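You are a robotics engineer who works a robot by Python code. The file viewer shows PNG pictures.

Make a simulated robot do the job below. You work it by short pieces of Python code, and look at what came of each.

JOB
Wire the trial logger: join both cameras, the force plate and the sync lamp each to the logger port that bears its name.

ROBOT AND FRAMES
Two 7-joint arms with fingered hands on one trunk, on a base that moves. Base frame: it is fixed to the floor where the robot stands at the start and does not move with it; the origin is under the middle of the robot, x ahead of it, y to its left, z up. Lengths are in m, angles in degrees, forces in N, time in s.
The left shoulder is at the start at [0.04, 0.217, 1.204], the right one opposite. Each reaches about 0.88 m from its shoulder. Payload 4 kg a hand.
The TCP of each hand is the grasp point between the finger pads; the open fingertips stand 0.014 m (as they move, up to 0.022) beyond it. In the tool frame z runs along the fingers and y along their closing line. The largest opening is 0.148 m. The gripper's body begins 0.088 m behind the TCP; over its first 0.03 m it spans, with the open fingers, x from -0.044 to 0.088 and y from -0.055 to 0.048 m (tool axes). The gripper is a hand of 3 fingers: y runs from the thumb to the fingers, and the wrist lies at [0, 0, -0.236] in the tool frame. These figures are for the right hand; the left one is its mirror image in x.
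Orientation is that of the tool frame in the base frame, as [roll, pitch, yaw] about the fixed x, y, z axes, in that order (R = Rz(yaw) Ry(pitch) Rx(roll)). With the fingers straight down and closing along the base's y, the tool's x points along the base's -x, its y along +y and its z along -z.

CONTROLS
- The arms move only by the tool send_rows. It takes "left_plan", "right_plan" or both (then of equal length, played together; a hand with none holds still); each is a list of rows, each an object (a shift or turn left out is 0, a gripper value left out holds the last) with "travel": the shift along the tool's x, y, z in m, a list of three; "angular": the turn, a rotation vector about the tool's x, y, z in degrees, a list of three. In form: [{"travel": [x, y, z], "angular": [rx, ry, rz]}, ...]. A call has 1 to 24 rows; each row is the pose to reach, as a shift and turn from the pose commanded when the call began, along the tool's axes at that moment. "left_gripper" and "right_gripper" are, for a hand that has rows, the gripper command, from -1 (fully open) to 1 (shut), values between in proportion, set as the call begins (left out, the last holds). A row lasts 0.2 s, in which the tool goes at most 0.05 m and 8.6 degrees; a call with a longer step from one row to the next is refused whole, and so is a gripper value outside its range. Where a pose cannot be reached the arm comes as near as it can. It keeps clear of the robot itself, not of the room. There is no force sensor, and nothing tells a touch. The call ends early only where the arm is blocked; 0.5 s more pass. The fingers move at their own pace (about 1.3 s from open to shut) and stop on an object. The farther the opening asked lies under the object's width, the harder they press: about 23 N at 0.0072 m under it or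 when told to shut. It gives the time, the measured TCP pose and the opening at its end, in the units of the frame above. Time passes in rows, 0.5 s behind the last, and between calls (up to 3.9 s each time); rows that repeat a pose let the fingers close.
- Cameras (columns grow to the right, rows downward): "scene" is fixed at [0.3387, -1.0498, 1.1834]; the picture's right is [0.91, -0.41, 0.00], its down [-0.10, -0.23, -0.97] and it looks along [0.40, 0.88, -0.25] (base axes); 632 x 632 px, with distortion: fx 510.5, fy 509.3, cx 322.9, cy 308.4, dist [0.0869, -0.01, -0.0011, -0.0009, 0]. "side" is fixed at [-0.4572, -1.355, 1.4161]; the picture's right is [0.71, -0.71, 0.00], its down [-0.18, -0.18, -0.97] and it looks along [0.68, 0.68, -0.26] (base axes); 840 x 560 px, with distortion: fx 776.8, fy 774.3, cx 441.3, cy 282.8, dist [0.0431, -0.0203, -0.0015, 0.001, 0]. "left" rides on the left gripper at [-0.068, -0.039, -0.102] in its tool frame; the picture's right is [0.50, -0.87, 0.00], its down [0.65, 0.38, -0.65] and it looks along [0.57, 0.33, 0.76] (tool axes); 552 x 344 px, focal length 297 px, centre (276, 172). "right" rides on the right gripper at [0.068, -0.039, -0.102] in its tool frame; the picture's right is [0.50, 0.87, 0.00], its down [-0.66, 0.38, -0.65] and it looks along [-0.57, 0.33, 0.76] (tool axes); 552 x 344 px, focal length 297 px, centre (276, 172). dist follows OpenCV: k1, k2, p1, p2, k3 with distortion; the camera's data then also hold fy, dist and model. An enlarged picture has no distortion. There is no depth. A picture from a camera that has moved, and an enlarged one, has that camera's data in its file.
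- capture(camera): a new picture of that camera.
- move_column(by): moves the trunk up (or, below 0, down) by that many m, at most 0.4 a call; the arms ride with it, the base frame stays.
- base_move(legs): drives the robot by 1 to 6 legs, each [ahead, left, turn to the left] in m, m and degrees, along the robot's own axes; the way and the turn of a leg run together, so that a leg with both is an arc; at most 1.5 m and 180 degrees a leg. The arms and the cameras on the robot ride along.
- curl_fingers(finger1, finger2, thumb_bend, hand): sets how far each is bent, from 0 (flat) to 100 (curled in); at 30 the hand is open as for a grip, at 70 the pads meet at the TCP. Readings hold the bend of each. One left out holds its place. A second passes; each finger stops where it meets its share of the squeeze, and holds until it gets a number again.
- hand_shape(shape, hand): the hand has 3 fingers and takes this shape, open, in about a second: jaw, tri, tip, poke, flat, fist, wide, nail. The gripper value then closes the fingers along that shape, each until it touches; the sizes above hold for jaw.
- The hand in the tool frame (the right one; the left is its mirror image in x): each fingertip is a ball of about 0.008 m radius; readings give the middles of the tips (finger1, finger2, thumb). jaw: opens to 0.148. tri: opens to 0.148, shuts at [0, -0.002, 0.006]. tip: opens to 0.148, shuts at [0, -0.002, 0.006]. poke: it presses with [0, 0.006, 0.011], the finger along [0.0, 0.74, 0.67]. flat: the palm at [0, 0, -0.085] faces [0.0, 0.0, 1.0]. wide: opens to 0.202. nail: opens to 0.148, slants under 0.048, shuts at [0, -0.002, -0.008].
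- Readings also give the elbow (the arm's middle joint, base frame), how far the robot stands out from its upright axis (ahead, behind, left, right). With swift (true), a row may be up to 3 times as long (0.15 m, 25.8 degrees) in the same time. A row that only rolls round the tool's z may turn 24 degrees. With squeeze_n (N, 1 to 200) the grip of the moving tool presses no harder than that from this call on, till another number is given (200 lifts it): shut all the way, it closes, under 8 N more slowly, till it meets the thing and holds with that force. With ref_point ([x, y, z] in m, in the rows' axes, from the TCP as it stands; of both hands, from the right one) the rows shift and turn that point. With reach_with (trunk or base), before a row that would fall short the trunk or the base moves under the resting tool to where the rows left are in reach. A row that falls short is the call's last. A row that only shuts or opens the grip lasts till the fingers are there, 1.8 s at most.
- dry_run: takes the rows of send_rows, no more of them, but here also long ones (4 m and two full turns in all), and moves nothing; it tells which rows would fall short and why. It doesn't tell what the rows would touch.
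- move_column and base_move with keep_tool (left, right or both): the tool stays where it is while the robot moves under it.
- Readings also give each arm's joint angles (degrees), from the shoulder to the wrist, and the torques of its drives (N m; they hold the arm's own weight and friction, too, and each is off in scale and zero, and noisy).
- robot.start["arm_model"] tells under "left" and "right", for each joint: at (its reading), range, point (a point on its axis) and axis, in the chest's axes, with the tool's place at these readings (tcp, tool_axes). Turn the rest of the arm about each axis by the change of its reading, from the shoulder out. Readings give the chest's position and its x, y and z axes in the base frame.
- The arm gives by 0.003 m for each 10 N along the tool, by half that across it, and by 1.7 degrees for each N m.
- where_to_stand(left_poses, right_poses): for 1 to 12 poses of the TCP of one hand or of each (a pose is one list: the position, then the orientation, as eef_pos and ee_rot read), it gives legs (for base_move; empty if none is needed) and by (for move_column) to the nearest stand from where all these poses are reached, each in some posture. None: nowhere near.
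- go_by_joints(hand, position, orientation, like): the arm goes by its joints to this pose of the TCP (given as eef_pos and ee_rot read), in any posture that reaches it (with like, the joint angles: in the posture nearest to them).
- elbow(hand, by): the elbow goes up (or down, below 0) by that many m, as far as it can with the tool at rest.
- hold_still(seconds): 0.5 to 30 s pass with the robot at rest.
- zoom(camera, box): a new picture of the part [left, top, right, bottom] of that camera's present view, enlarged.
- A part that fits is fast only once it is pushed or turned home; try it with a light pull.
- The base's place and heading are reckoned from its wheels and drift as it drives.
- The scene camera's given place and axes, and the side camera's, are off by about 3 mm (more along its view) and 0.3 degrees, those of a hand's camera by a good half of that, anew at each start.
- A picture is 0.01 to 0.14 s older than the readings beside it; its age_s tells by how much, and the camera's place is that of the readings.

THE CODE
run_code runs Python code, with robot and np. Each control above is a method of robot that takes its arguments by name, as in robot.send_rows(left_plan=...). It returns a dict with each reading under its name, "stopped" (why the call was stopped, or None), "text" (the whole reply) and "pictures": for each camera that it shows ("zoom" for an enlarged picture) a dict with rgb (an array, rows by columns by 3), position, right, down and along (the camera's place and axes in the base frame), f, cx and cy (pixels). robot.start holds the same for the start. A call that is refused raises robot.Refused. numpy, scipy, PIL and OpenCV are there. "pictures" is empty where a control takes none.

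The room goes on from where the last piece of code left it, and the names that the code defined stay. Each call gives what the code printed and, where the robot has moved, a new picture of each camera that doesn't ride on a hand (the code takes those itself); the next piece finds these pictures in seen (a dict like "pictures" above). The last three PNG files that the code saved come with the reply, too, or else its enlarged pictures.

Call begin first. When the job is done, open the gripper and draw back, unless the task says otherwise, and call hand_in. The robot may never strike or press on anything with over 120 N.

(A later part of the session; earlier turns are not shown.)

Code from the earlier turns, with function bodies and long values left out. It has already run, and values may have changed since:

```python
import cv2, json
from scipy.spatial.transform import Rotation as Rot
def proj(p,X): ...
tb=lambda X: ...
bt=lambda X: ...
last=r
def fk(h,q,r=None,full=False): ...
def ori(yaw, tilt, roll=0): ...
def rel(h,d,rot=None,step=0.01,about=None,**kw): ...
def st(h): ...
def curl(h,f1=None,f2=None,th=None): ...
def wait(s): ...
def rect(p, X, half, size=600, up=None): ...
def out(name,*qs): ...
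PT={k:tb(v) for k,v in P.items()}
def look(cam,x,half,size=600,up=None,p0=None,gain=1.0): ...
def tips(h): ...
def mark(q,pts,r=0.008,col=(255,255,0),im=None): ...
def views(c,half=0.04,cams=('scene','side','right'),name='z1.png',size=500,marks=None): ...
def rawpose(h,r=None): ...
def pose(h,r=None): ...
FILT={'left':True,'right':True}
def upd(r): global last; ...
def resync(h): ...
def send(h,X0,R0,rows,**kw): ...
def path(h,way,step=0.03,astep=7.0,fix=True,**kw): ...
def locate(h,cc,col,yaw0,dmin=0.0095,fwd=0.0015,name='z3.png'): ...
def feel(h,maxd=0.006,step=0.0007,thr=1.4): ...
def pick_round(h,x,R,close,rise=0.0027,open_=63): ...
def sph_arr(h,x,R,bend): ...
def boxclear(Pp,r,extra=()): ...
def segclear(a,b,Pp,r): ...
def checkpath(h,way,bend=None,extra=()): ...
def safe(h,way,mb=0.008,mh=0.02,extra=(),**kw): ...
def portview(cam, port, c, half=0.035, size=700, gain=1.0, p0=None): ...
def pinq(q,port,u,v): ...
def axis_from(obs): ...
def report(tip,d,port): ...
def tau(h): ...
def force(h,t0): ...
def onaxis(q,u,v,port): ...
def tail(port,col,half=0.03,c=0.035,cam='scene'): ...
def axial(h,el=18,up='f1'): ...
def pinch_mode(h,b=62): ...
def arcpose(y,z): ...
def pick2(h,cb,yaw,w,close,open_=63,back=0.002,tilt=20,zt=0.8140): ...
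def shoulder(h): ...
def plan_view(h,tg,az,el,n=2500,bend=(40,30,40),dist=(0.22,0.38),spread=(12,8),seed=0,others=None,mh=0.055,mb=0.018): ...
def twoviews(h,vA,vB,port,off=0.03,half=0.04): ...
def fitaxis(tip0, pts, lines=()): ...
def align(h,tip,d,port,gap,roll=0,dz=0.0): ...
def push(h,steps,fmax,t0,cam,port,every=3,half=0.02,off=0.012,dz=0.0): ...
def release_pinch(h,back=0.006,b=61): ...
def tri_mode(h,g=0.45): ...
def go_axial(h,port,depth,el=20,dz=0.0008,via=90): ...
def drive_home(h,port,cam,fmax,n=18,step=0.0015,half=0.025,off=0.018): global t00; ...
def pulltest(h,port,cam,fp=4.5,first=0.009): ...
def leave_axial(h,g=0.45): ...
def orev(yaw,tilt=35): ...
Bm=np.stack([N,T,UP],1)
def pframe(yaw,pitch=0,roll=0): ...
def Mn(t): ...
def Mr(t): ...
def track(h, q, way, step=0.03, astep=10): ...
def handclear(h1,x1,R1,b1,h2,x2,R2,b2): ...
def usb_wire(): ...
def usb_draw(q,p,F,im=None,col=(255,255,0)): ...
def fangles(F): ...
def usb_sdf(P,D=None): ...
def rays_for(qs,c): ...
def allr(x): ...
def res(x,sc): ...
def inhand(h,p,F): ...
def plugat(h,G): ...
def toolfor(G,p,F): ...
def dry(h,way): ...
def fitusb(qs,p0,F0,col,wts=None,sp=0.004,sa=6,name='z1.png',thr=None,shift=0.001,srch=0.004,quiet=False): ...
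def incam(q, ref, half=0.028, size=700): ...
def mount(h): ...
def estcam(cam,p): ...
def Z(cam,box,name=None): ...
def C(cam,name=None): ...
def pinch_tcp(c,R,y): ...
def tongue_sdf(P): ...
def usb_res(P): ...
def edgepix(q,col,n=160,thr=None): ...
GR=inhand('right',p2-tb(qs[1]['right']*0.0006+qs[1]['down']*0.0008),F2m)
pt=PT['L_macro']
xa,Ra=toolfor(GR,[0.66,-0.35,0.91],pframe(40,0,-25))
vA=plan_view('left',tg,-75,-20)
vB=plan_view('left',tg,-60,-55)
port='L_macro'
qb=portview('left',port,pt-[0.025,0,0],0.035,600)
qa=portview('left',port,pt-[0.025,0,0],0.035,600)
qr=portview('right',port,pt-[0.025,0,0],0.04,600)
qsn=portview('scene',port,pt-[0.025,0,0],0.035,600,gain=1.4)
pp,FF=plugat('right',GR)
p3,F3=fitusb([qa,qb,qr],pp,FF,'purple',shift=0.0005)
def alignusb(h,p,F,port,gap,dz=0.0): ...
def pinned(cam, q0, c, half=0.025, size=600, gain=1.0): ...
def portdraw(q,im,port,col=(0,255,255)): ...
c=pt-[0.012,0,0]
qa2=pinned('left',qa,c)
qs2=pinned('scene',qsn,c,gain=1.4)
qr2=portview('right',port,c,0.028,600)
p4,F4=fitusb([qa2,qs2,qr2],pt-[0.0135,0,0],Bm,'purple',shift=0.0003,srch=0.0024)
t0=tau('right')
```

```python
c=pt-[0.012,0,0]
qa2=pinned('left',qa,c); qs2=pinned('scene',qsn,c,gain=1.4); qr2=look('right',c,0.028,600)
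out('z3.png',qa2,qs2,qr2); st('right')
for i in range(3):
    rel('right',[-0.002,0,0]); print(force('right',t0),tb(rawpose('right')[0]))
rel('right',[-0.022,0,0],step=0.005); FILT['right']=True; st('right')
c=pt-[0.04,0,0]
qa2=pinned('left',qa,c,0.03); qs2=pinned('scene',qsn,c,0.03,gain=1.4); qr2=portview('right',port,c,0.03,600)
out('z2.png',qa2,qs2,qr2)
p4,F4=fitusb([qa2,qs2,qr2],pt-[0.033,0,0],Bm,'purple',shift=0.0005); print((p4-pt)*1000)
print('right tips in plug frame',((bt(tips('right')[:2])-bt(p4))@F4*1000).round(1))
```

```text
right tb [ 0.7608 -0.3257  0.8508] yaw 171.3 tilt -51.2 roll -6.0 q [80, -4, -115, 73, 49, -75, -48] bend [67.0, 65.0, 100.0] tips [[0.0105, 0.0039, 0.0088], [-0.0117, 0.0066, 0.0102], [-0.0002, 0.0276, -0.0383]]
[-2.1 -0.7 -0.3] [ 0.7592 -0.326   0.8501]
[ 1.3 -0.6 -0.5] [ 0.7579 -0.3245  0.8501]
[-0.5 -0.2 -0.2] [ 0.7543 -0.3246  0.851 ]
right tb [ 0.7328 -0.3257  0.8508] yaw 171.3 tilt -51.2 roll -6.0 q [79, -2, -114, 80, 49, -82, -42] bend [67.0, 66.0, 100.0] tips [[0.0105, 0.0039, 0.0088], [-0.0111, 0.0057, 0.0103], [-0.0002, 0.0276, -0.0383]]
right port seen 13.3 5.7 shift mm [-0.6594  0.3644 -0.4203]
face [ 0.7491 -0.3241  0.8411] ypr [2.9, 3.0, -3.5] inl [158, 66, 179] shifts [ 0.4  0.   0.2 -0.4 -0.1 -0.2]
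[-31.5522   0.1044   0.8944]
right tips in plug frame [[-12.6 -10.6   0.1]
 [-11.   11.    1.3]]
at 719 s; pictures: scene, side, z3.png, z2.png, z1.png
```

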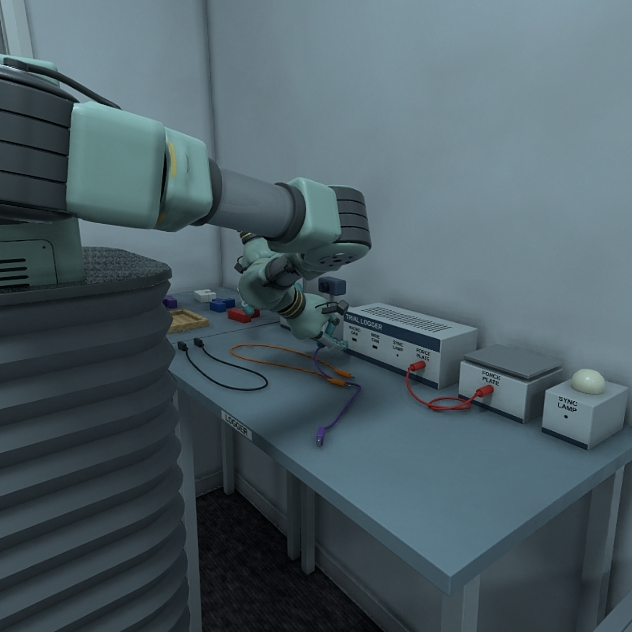

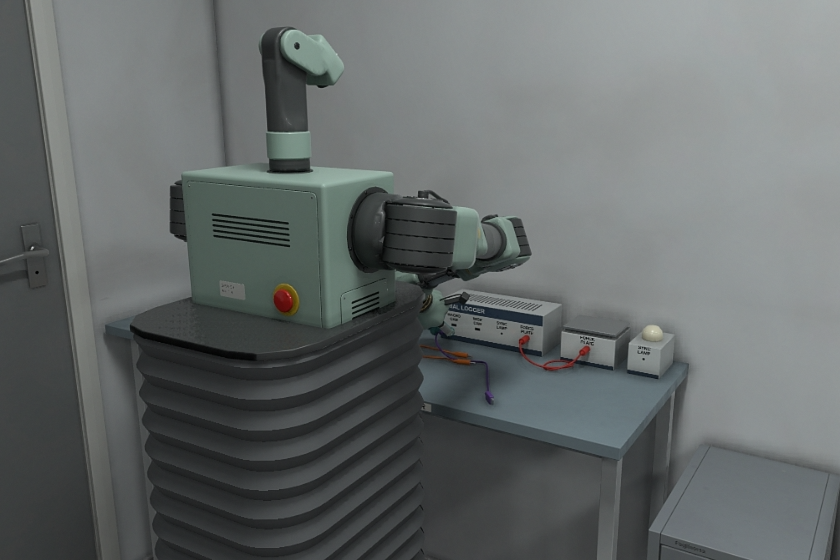

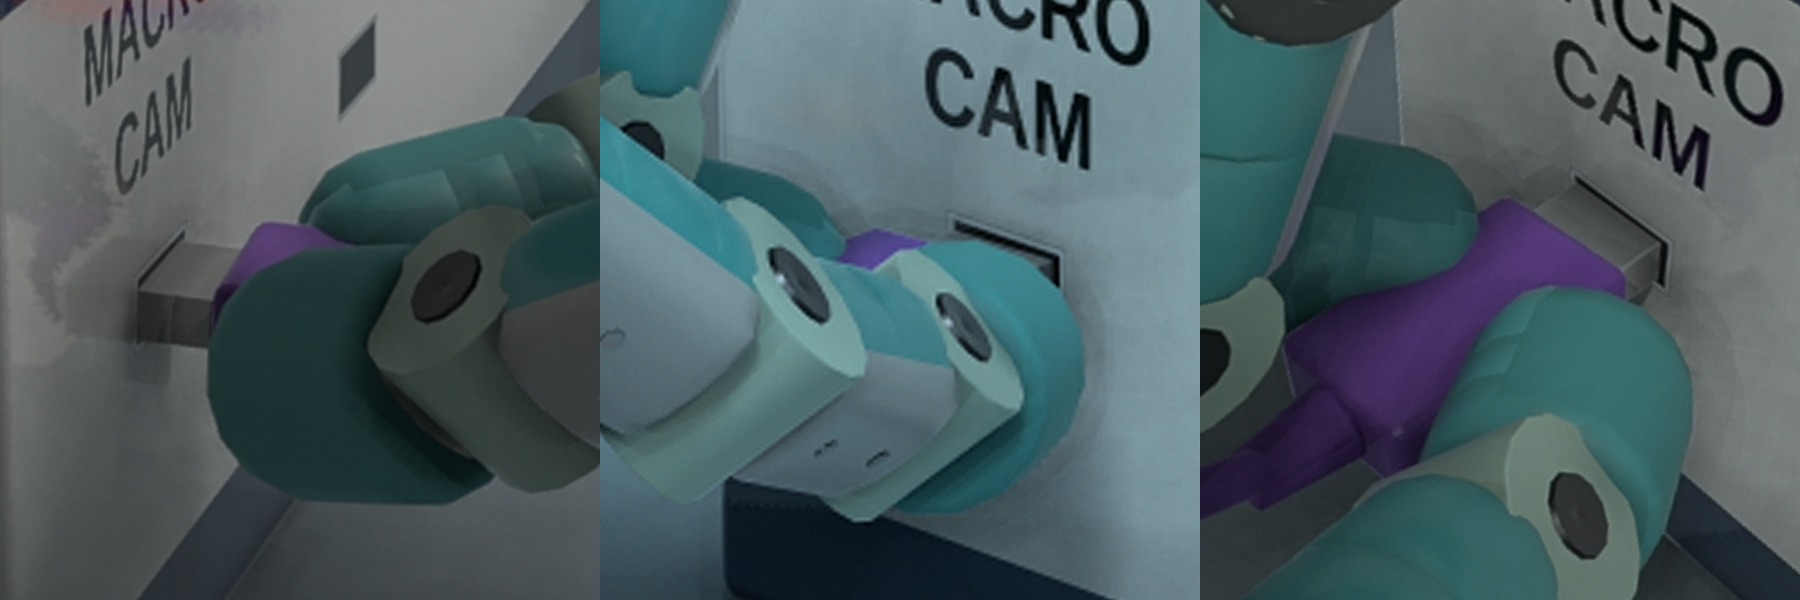

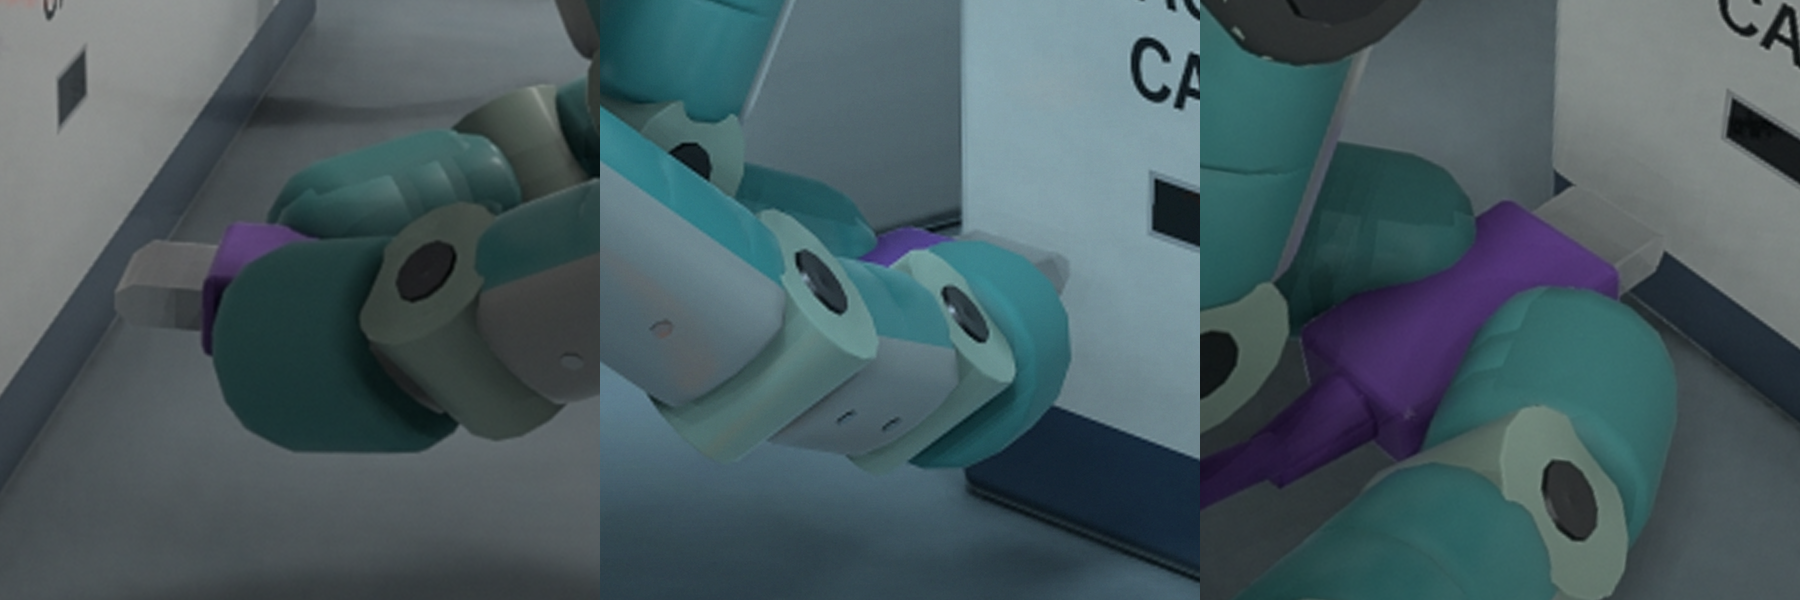

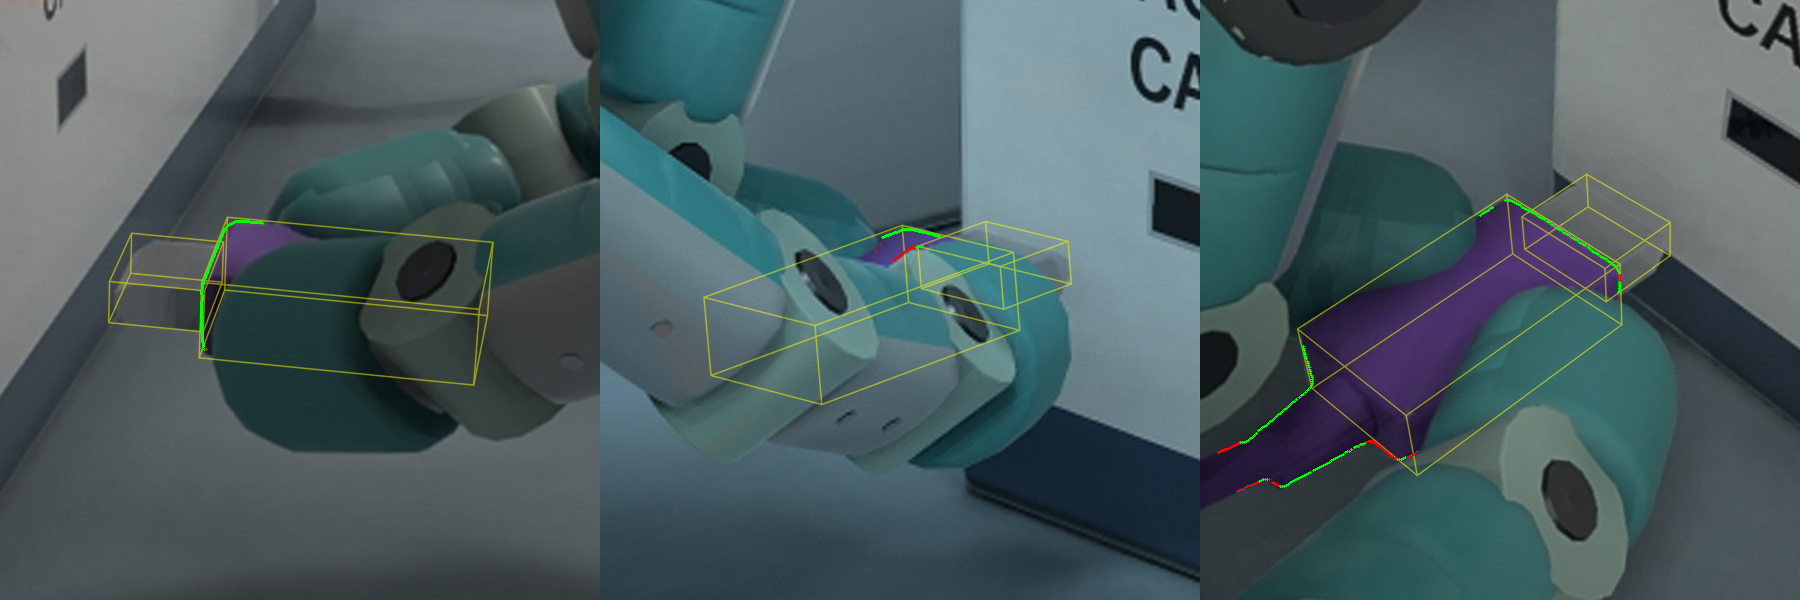

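```python
GR=inhand('right',p4,F4); print(GR[0],GR[1][:,0])
safe('left',[(vA[0]+[-0.03,0.0,0.07],vA[1]),([0.62,-0.14,1.0],ori(160,0))])
curl('left',35,35)
TH=[]
for b in (60,66,70,75,80,85,90,95,100):
    curl('left',th=b); wait(0.6); TH.append([b,last['left_bend'][2]]+list(last['left_fingertips'][2])); print(TH[-1])
for b in (95,90,85,100):
    curl('left',th=b); wait(0.6); print(b,last['left_bend'][2],last['left_fingertips'][2])
st('right')
```

```text
[-0.0009 -0.0024  0.0189] [-0.076  -0.6533  0.7532]
[60, 60.0, -0.0006, -0.0259, 0.0061]
[66, 66.0, 0.0005, -0.0154, 0.0059]
[70, 70.0, -0.0002, -0.0088, 0.0057]
[75, 75.0, 0.0, 0.0009, 0.0008]
[80, 80.0, -0.0002, 0.0086, -0.0061]
[85, 88.0, 0.0003, 0.0157, -0.0197]
[90, 92.0, 0.0, 0.0222, -0.0293]
[95, 97.0, 0.0003, 0.0255, -0.0341]
[100, 100.0, 0.0001, 0.0272, -0.0428]
95 96.0 [0.0, 0.0251, -0.0348]
90 95.0 [0.0, 0.0209, -0.0253]
85 88.0 [0.0007, 0.0175, -0.022]
100 100.0 [-0.0002, 0.0273, -0.0438]
right tb [ 0.7329 -0.3255  0.8508] yaw 171.3 tilt -51.2 roll -6.1 q [78, -2, -115, 79, 48, -81, -43] bend [67.0, 66.0, 100.0] tips [[0.0105, 0.0039, 0.0088], [-0.0111, 0.0057, 0.0103], [-0.0002, 0.0276, -0.0383]]
at 748 s; pictures: scene, side
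```

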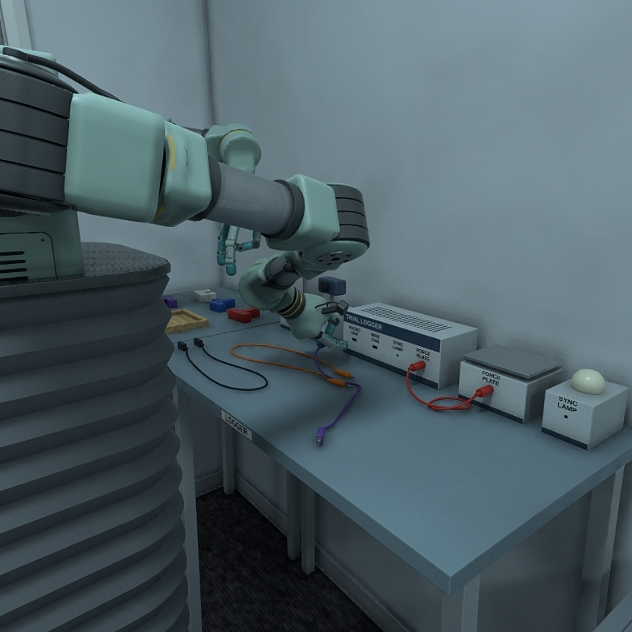

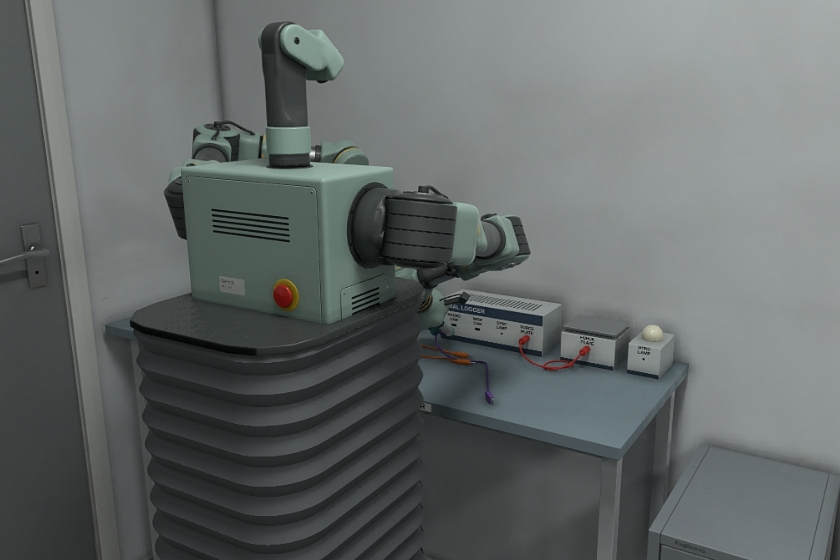

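```python
curl('left',62,62)
qL=np.array(last['left_joint angles']); qR=np.array(last['right_joint angles'])
for pf,yaw,r2 in [([0.61,-0.36,0.91],75,70),([0.62,-0.35,0.91],75,60),([0.61,-0.35,0.92],80,60),([0.62,-0.35,0.92],70,75),([0.62,-0.33,0.92],65,70)]:
    pf=np.array(pf); F2=pframe(yaw,0,-r2); F1=pframe(yaw,0,90-r2); a=tb(F2[:,0])
    xo,Ro=toolfor(GR,pf,F2); R2=F2@Mr(72); x2=pinch_tcp(pf-a*0.022,R2,0.0092); R1=F1@Mn(-35); x1=pinch_tcp(pf+a*0.005,R1,0.006)
    A=track('left',qL,[(x1+[0,0.03,0.04],R1),(x1,R1)]); B_=track('right',qR,[([0.66,-0.35,0.91],Ra),(xo,Ro),(x2,R2)])
    w2=x2-tb(R2[:,2])*0.236; wo=xo-tb(Ro[:,2])*0.236
    print(yaw,r2,[None if v[0] is None else (v[0].round(),round(v[1]),round(v[3])) for v in(A,B_)],w2.round(2),wo.round(2),handclear('left',x1,R1,(62,62,100),'right',xo,Ro,(67,67,100)),round(boxclear(*sph_arr('right',x2,R2,(58,58,100))[:2]),3))
```

```text
75 70 [(array([ 83.,  21., -98.,  62., -80.,  97., -95.]), 40, 13), (array([  86.,   23., -144.,  109.,  -46.,  -67.,  -86.]), 3, 17)] [ 0.47 -0.58  0.94] [ 0.41 -0.51  0.98] (np.float64(0.0128), 'f20', 'f20') 0.058
75 60 [(array([  83.,   12., -105.,   39.,  -80.,  116., -111.]), 35, 17), (array([  88.,   21., -144.,  108.,  -45.,  -62.,  -76.]), 3, 17)] [ 0.49 -0.57  0.95] [ 0.44 -0.5   1.  ] (np.float64(0.0128), 'f20', 'f20') 0.061
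80 60 [(array([  83.,   19., -100.,   52.,  -78.,  107.,  -97.]), 40, 14), (array([  90.,   23., -144.,  108.,  -54.,  -57.,  -72.]), 3, 18)] [ 0.5  -0.58  0.96] [ 0.44 -0.52  1.01] (np.float64(0.0128), 'f20', 'f20') 0.071
70 75 [(array([  85.,   22.,  -99.,   61.,  -81.,   97., -102.]), 40, 13), (array([  86.,   19., -144.,  111.,  -34.,  -76.,  -92.]), 3, 17)] [ 0.46 -0.56  0.94] [ 0.41 -0.48  0.98] (np.float64(0.0128), 'f20', 'f20') 0.067
65 70 [(array([  86.,   17., -104.,   50.,  -82.,  110., -117.]), 40, 15), (array([  87.,   13., -144.,  113.,  -21.,  -84.,  -89.]), 3, 17)] [ 0.44 -0.52  0.95] [ 0.4  -0.44  0.99] (np.float64(0.0128), 'f20', 'f20') 0.068
at 749 s; pictures: scene, side
```

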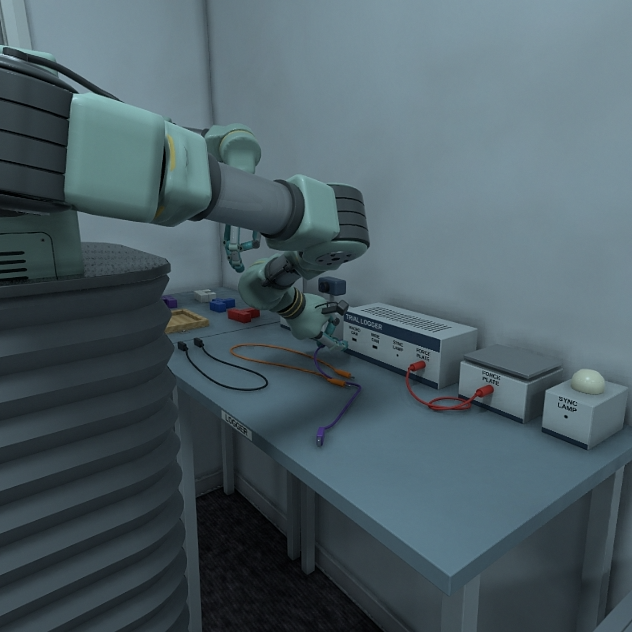

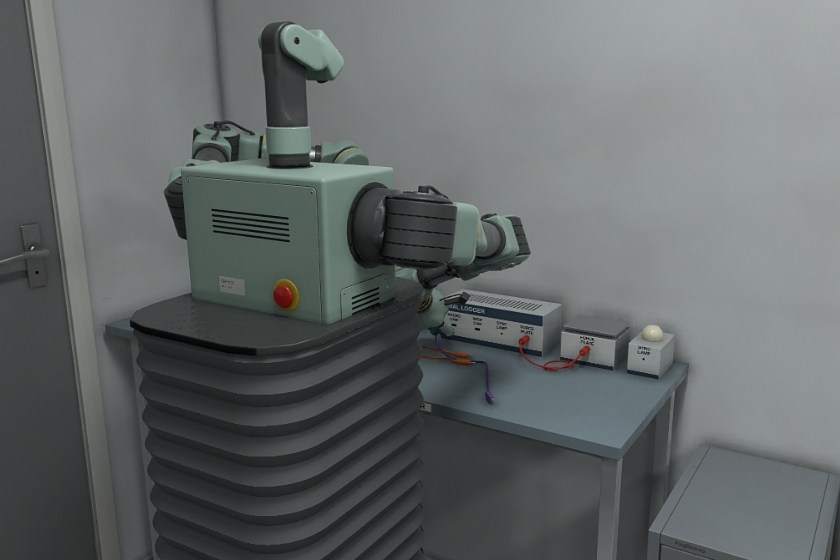

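```python
pf=np.array([0.615,-0.36,0.91]); F2=pframe(85,0,-60)
xo,Ro=toolfor(GR,pf,F2); xa,Ra=toolfor(GR,[0.66,-0.35,0.91],pframe(40,0,-25)); xb,Rb=toolfor(GR,pt+[-0.06,0,0.03],pframe(0,0,0))
safe('right',[(xb,Rb),(xa,Ra),(xo,Ro)],step=0.015,astep=5); st('right'); print(tb(np.array(last['right_elbow'])))
F1=pframe(85,0,30); a=tb(F2[:,0]); R1=F1@Mn(-35); x1=pinch_tcp(pf+a*0.005,R1,0.006)
safe('left',[(x1+a*0.07+[0,0,0.04],R1),(x1+a*0.025,R1)],mh=0.012,step=0.02); st('left')
pp,FF=plugat('right',GR)
qs=views(pp-tb(FF[:,0])*0.008,0.03,cams=('left','right'),name='z2.png',size=600)
p1,F1m=fitusb(qs,pp,FF,'purple'); print(pp,fangles(FF))
```

```text
right tb [ 0.6054 -0.3751  0.9168] yaw -55.0 tilt -31.2 roll 50.4 q [87, 26, -129, 119, -10, -56, -106] bend [67.0, 66.0, 100.0] tips [[0.0105, 0.0039, 0.0088], [-0.0111, 0.0057, 0.0103], [-0.0002, 0.0276, -0.0383]]
[ 0.4777 -0.7689  1.1687]
left tb [ 0.6213 -0.3325  0.9169] yaw 104.4 tilt -29.8 roll 30.0 q [82, 23, -97, 57, -78, 103, -91] bend [62.0, 62.0, 100.0] tips [[-0.0208, 0.0127, 0.0061], [0.0207, 0.0105, 0.0061], [0.0006, 0.0279, -0.0375]]
face [ 0.6148 -0.3611  0.9124] ypr [86.7, 2.9, -59.1] inl [160, 179] shifts [ 0.6 -2.6  1.   0.9]
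[ 0.6151 -0.3602  0.9104] (np.float64(84.9), np.float64(-0.1), np.float64(-59.9))
at 761 s; pictures: scene, side, z2.png, z1.png
```

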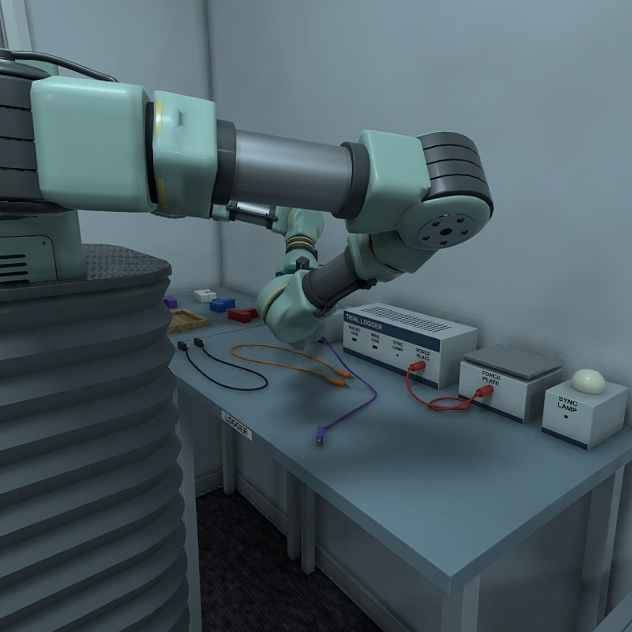

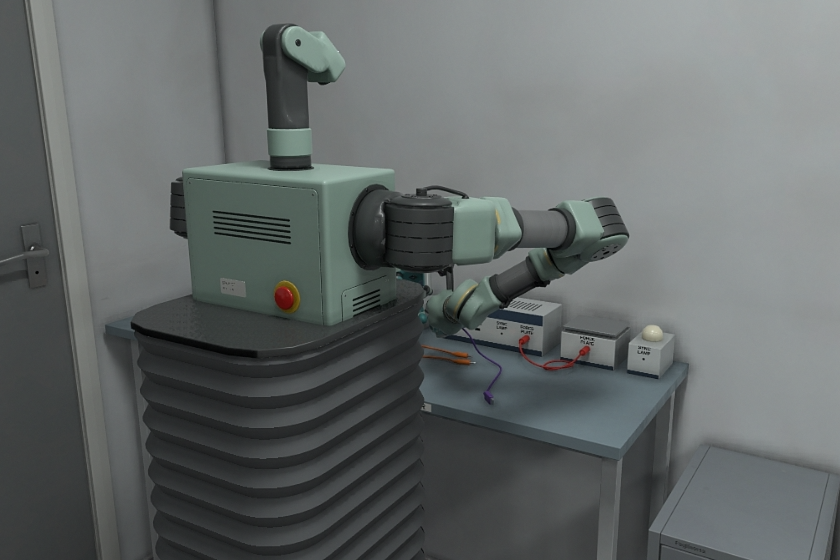

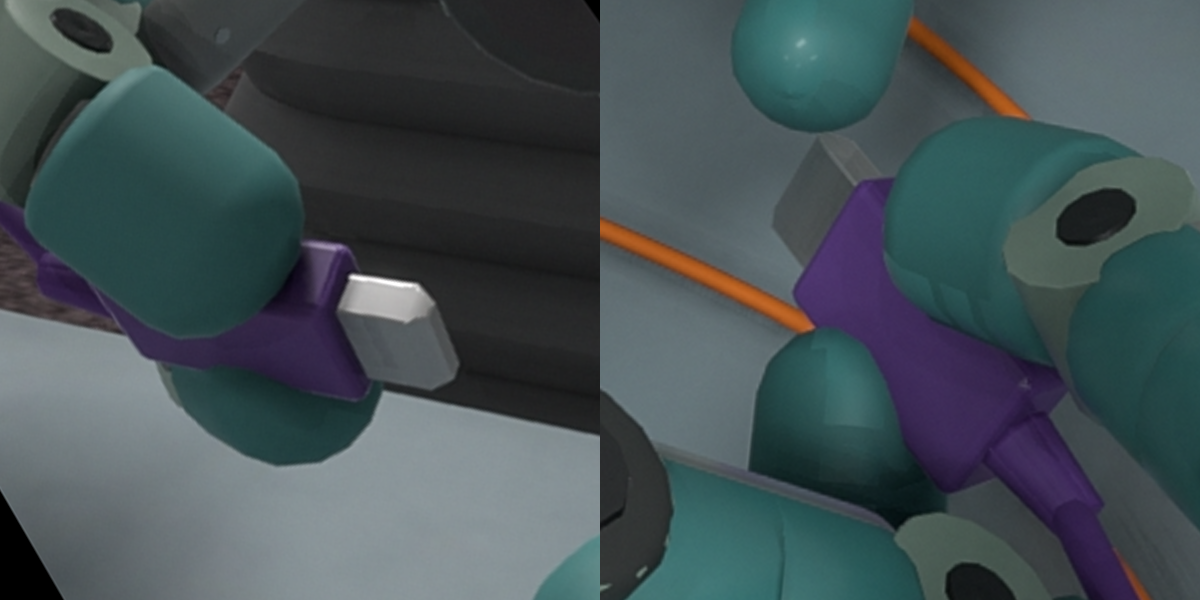

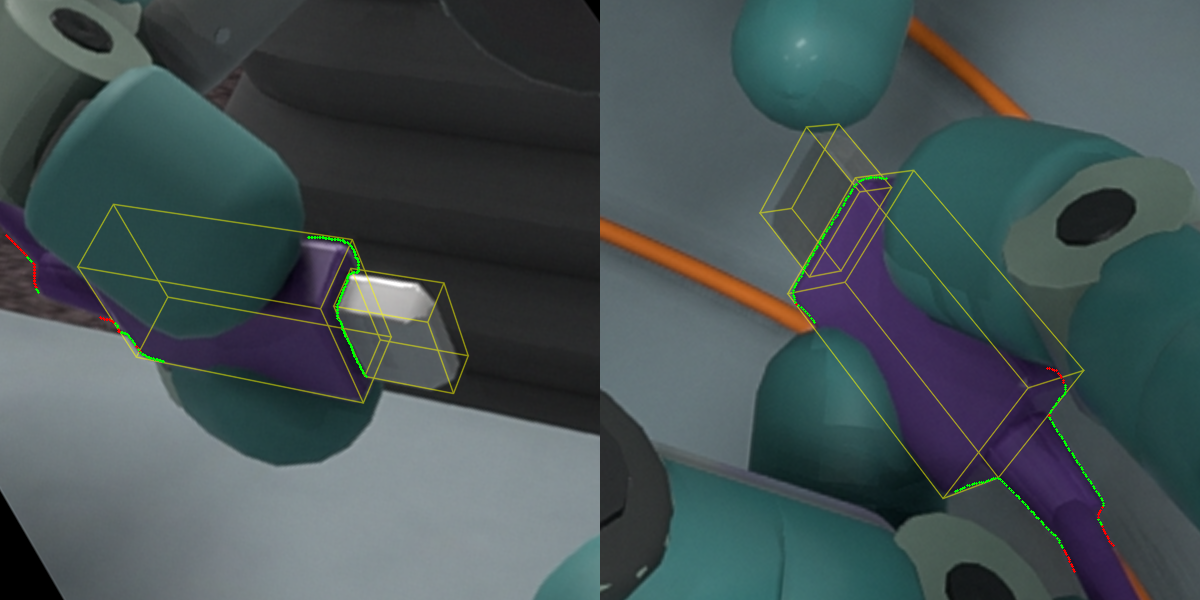

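```python
for nm,q in (('qa',qa),('qb',qb),('now',qs[0]),('R qr',qr),('R qr2',qr2),('R now',qs[1])): print(nm,(q['raw']['dev']*1000).round(1))
for h_ in('left','right'):
    X,R=pose(h_); Xf,Rf=fk(h_,last[h_+'_joint angles'])[:2]
    print(h_,'raw-est',(tb(rawpose(h_)[0]-X)*1000).round(1),'fk-est',(tb(Xf-X)*1000).round(1))
ql=look('left',tips('left')[:2].mean(0),0.04,700); qr_=look('right',tips('left')[:2].mean(0),0.04,700)
out('z1.png',mark(ql,tips('left')[:2],0.008),mark(qr_,tips('left')[:2],0.008))
```

```text
qa [ 1.2  1.2 -2.5]
qb [-0.4  1.3 -2. ]
now [ 0.5  0.2 -1.3]
R qr [-0.4 -1.   1.1]
R qr2 [1.7 0.3 2.2]
R now [1.4 2.7 1.1]
left raw-est [-0.4 -0.5 -0.3] fk-est [-5.5  0.9  3.4]
right raw-est [ 0.  -0.3  0.4] fk-est [-5.7 -0.   2.2]
at 765 s; pictures: z1.png
```

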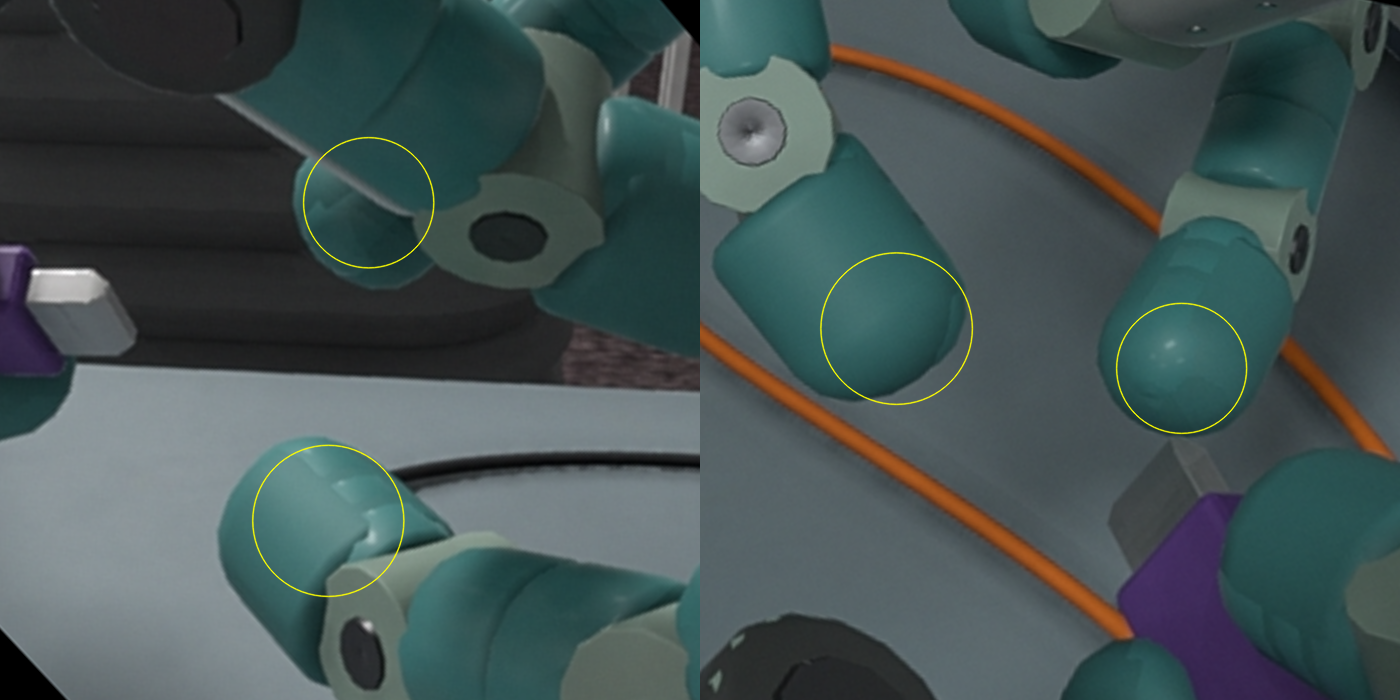

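```python
a=tb(F1m[:,0]); F1=F1m@Rot.from_rotvec([np.pi/2,0,0]).as_matrix(); print(fangles(F1)); R1=F1@Mn(-35)
x1=pinch_tcp(p1+a*0.0062-tb(F1[:,2])*0.001,R1,0.006)
h='left'; path(h,[(x1+a*0.008,R1),(x1,R1)],step=0.006); curl(h,65,65)
print('left tips in plug frame',((bt(tips(h)[:2])-bt(p1))@F1m*1000).round(1))
qs=views(p1,0.03,cams=('left','right'),name='z1.png',size=600,marks=tips(h)[:2])
```

```text
(np.float64(86.7), np.float64(2.9), np.float64(30.9))
left tips in plug frame [[  8.9   2.3 -14.8]
 [  8.4   2.3  15.8]]
at 769 s; pictures: scene, side, z1.png
```

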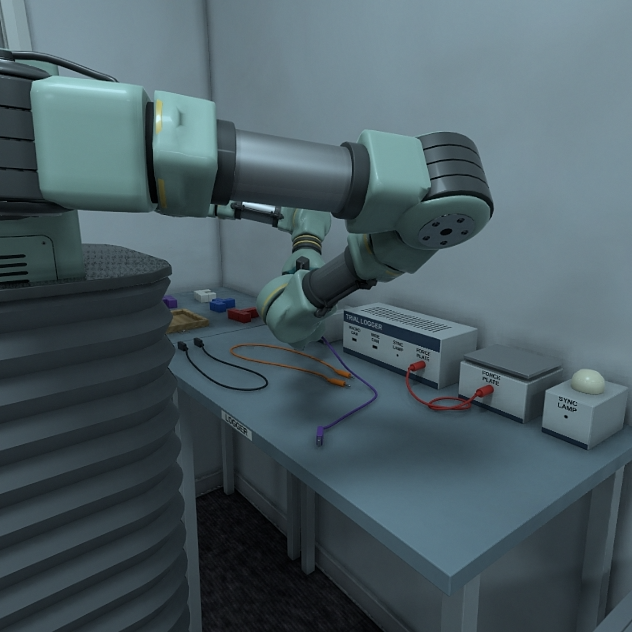

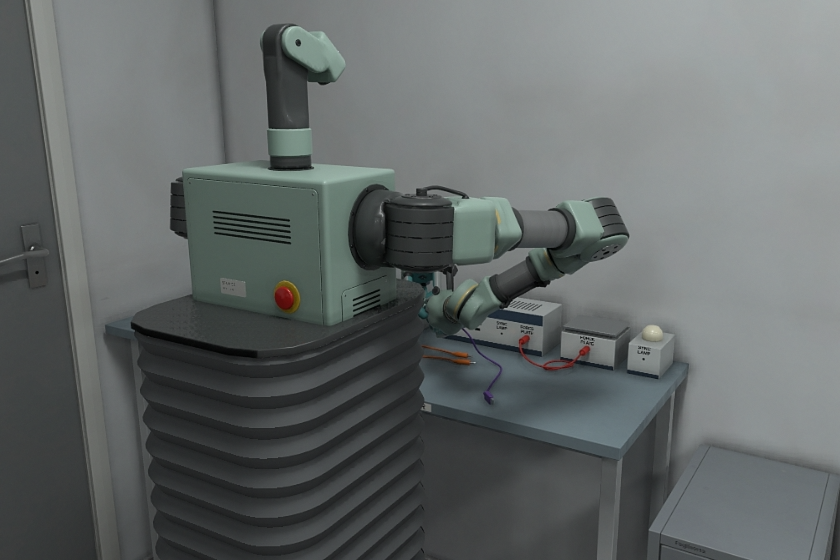

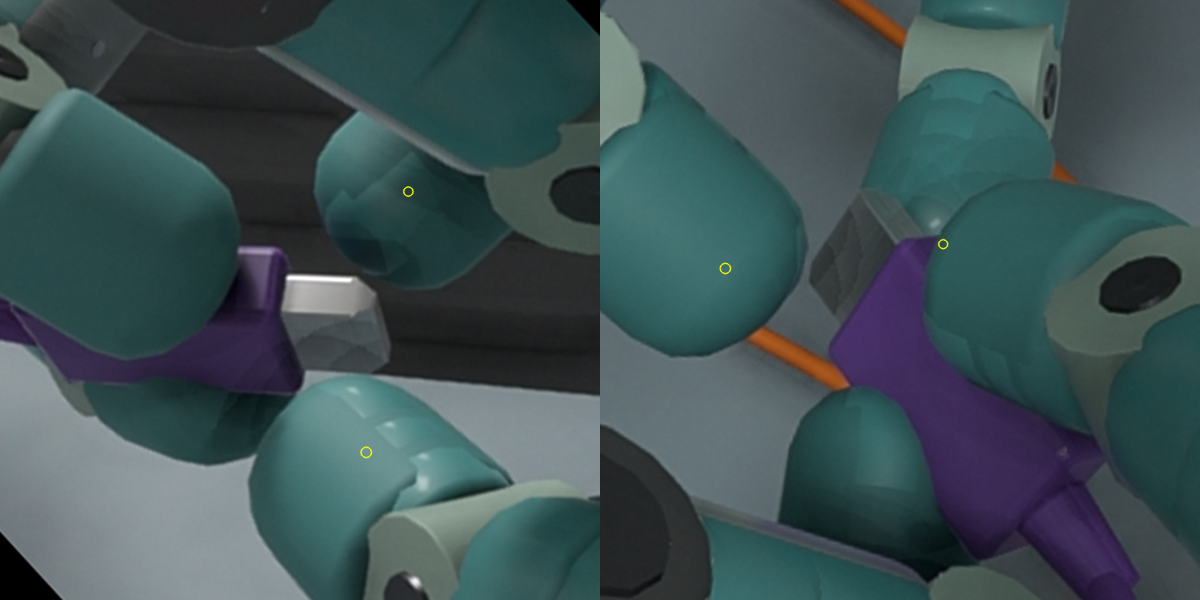

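```python
rel('left',-a*0.001); FILT['right']=FILT['left']=False
tR=tau('right'); tL=tau('left')
curl('left',74,74); wait(1.0); st('left'); st('right'); print(force('right',tR),force('left',tL))
print('left tips in plug frame',((bt(tips('left')[:2])-bt(p1))@F1m*1000).round(1))
qs=views(p1,0.03,cams=('left','right'),name='z1.png',size=600,marks=tips('left')[:2])
```

```text
left tb [ 0.619  -0.3577  0.9194] yaw 106.0 tilt -26.8 roll 30.9 q [82, 21, -97, 58, -79, 100, -83] bend [70.0, 72.0, 100.0] tips [[-0.0099, 0.0014, 0.0048], [0.0044, 0.0042, 0.0029], [-0.0002, 0.0274, -0.0414]]
right tb [ 0.6054 -0.3753  0.9169] yaw -55.0 tilt -31.2 roll 50.3 q [87, 26, -129, 120, -10, -56, -106] bend [66.0, 66.0, 100.0] tips [[0.0105, 0.0039, 0.0088], [-0.0111, 0.0057, 0.0103], [0.0, 0.0277, -0.041]]
[ 2.1 -1.2  1.3] [-1.8  0.6 -3.3]
left tips in plug frame [[ 2.4 -3.1 -9.7]
 [ 5.8 -3.1  4.6]]
at 772 s; pictures: scene, side, z1.png
```

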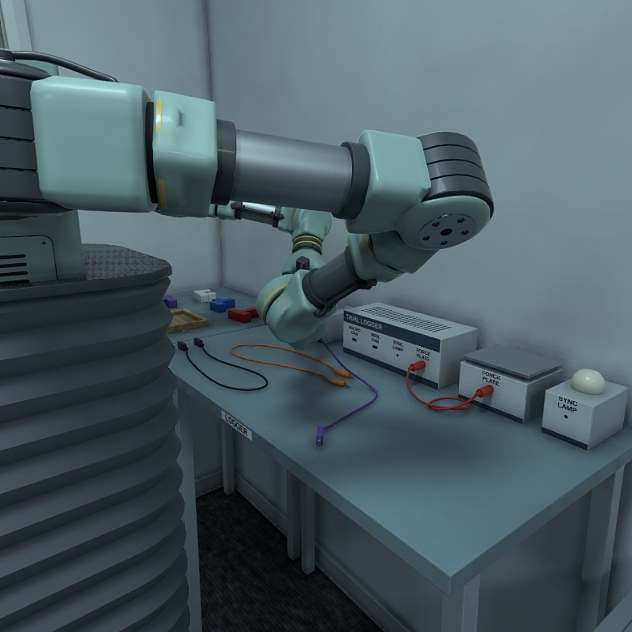

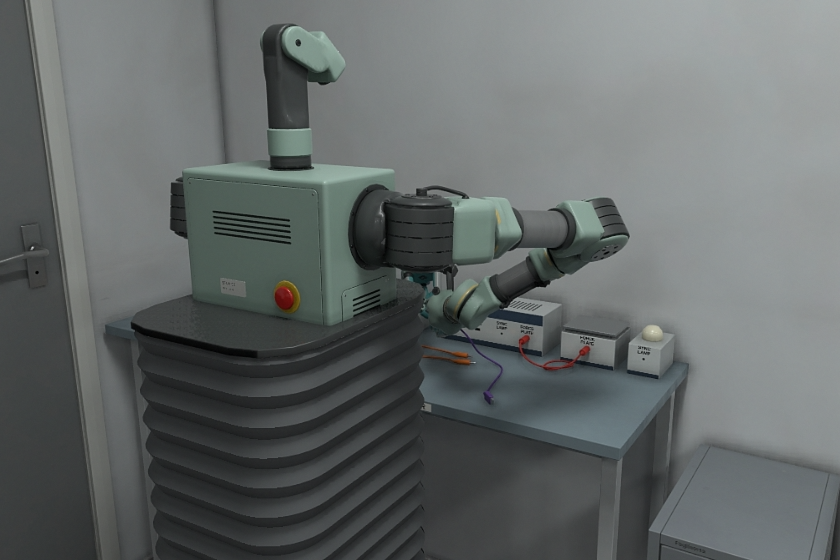

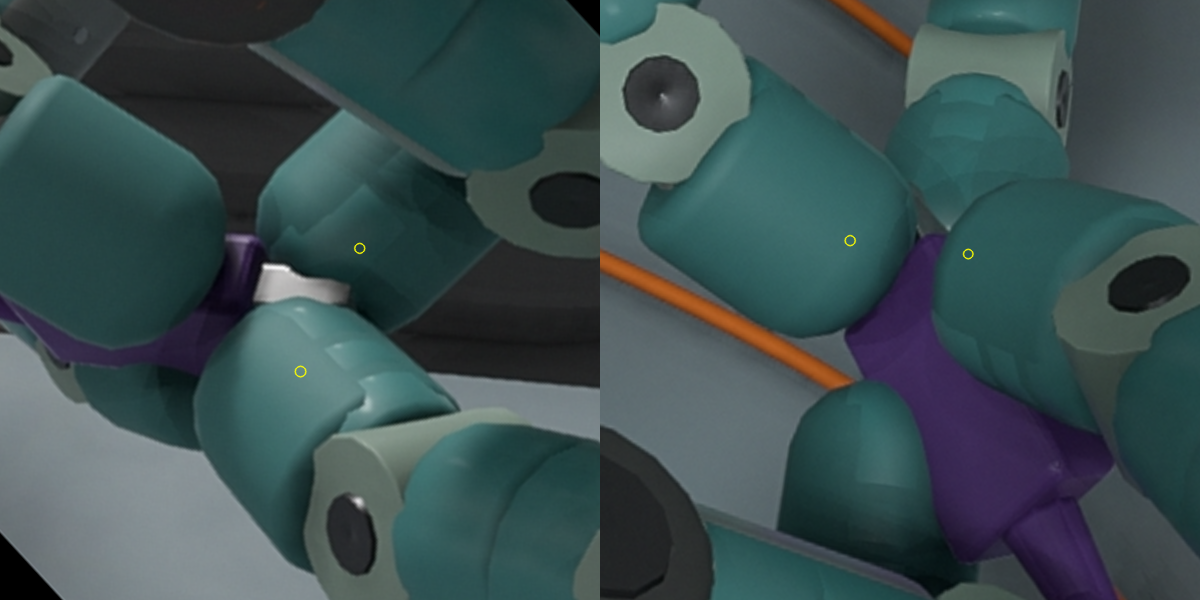

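```python
curl('right',63,63); wait(0.6); st('left'); st('right')
qs=views(p1-a*0.012,0.03,cams=('left','right'),name='z2.png',size=600)
p2,F2m=fitusb(qs,p1-a*0.002,F1m,'purple',sa=12)
print('left tips in plug frame',((bt(tips('left')[:2])-bt(p2))@F2m*1000).round(1))
```

```text
left tb [ 0.619  -0.3577  0.9194] yaw 106.0 tilt -26.8 roll 30.9 q [82, 21, -97, 58, -79, 100, -83] bend [70.0, 72.0, 100.0] tips [[-0.0111, 0.0008, 0.005], [0.0039, 0.0046, 0.0024], [-0.0002, 0.0274, -0.0414]]
right tb [ 0.6054 -0.3753  0.9169] yaw -55.0 tilt -31.2 roll 50.3 q [87, 26, -129, 120, -10, -56, -106] bend [63.0, 63.0, 100.0] tips [[0.0174, 0.0098, 0.0074], [-0.0162, 0.0099, 0.0075], [0.0, 0.0291, -0.0399]]
face [ 0.6163 -0.364   0.9128] ypr [75.9, 5.5, -62.9] inl [143, 130] shifts [ 0.6 -1.1 -0.2  2.1]
left tips in plug frame [[ 6.1 -0.5 -9.2]
 [ 8.5 -1.2  6.3]]
at 775 s; pictures: scene, side, z2.png, z1.png
```

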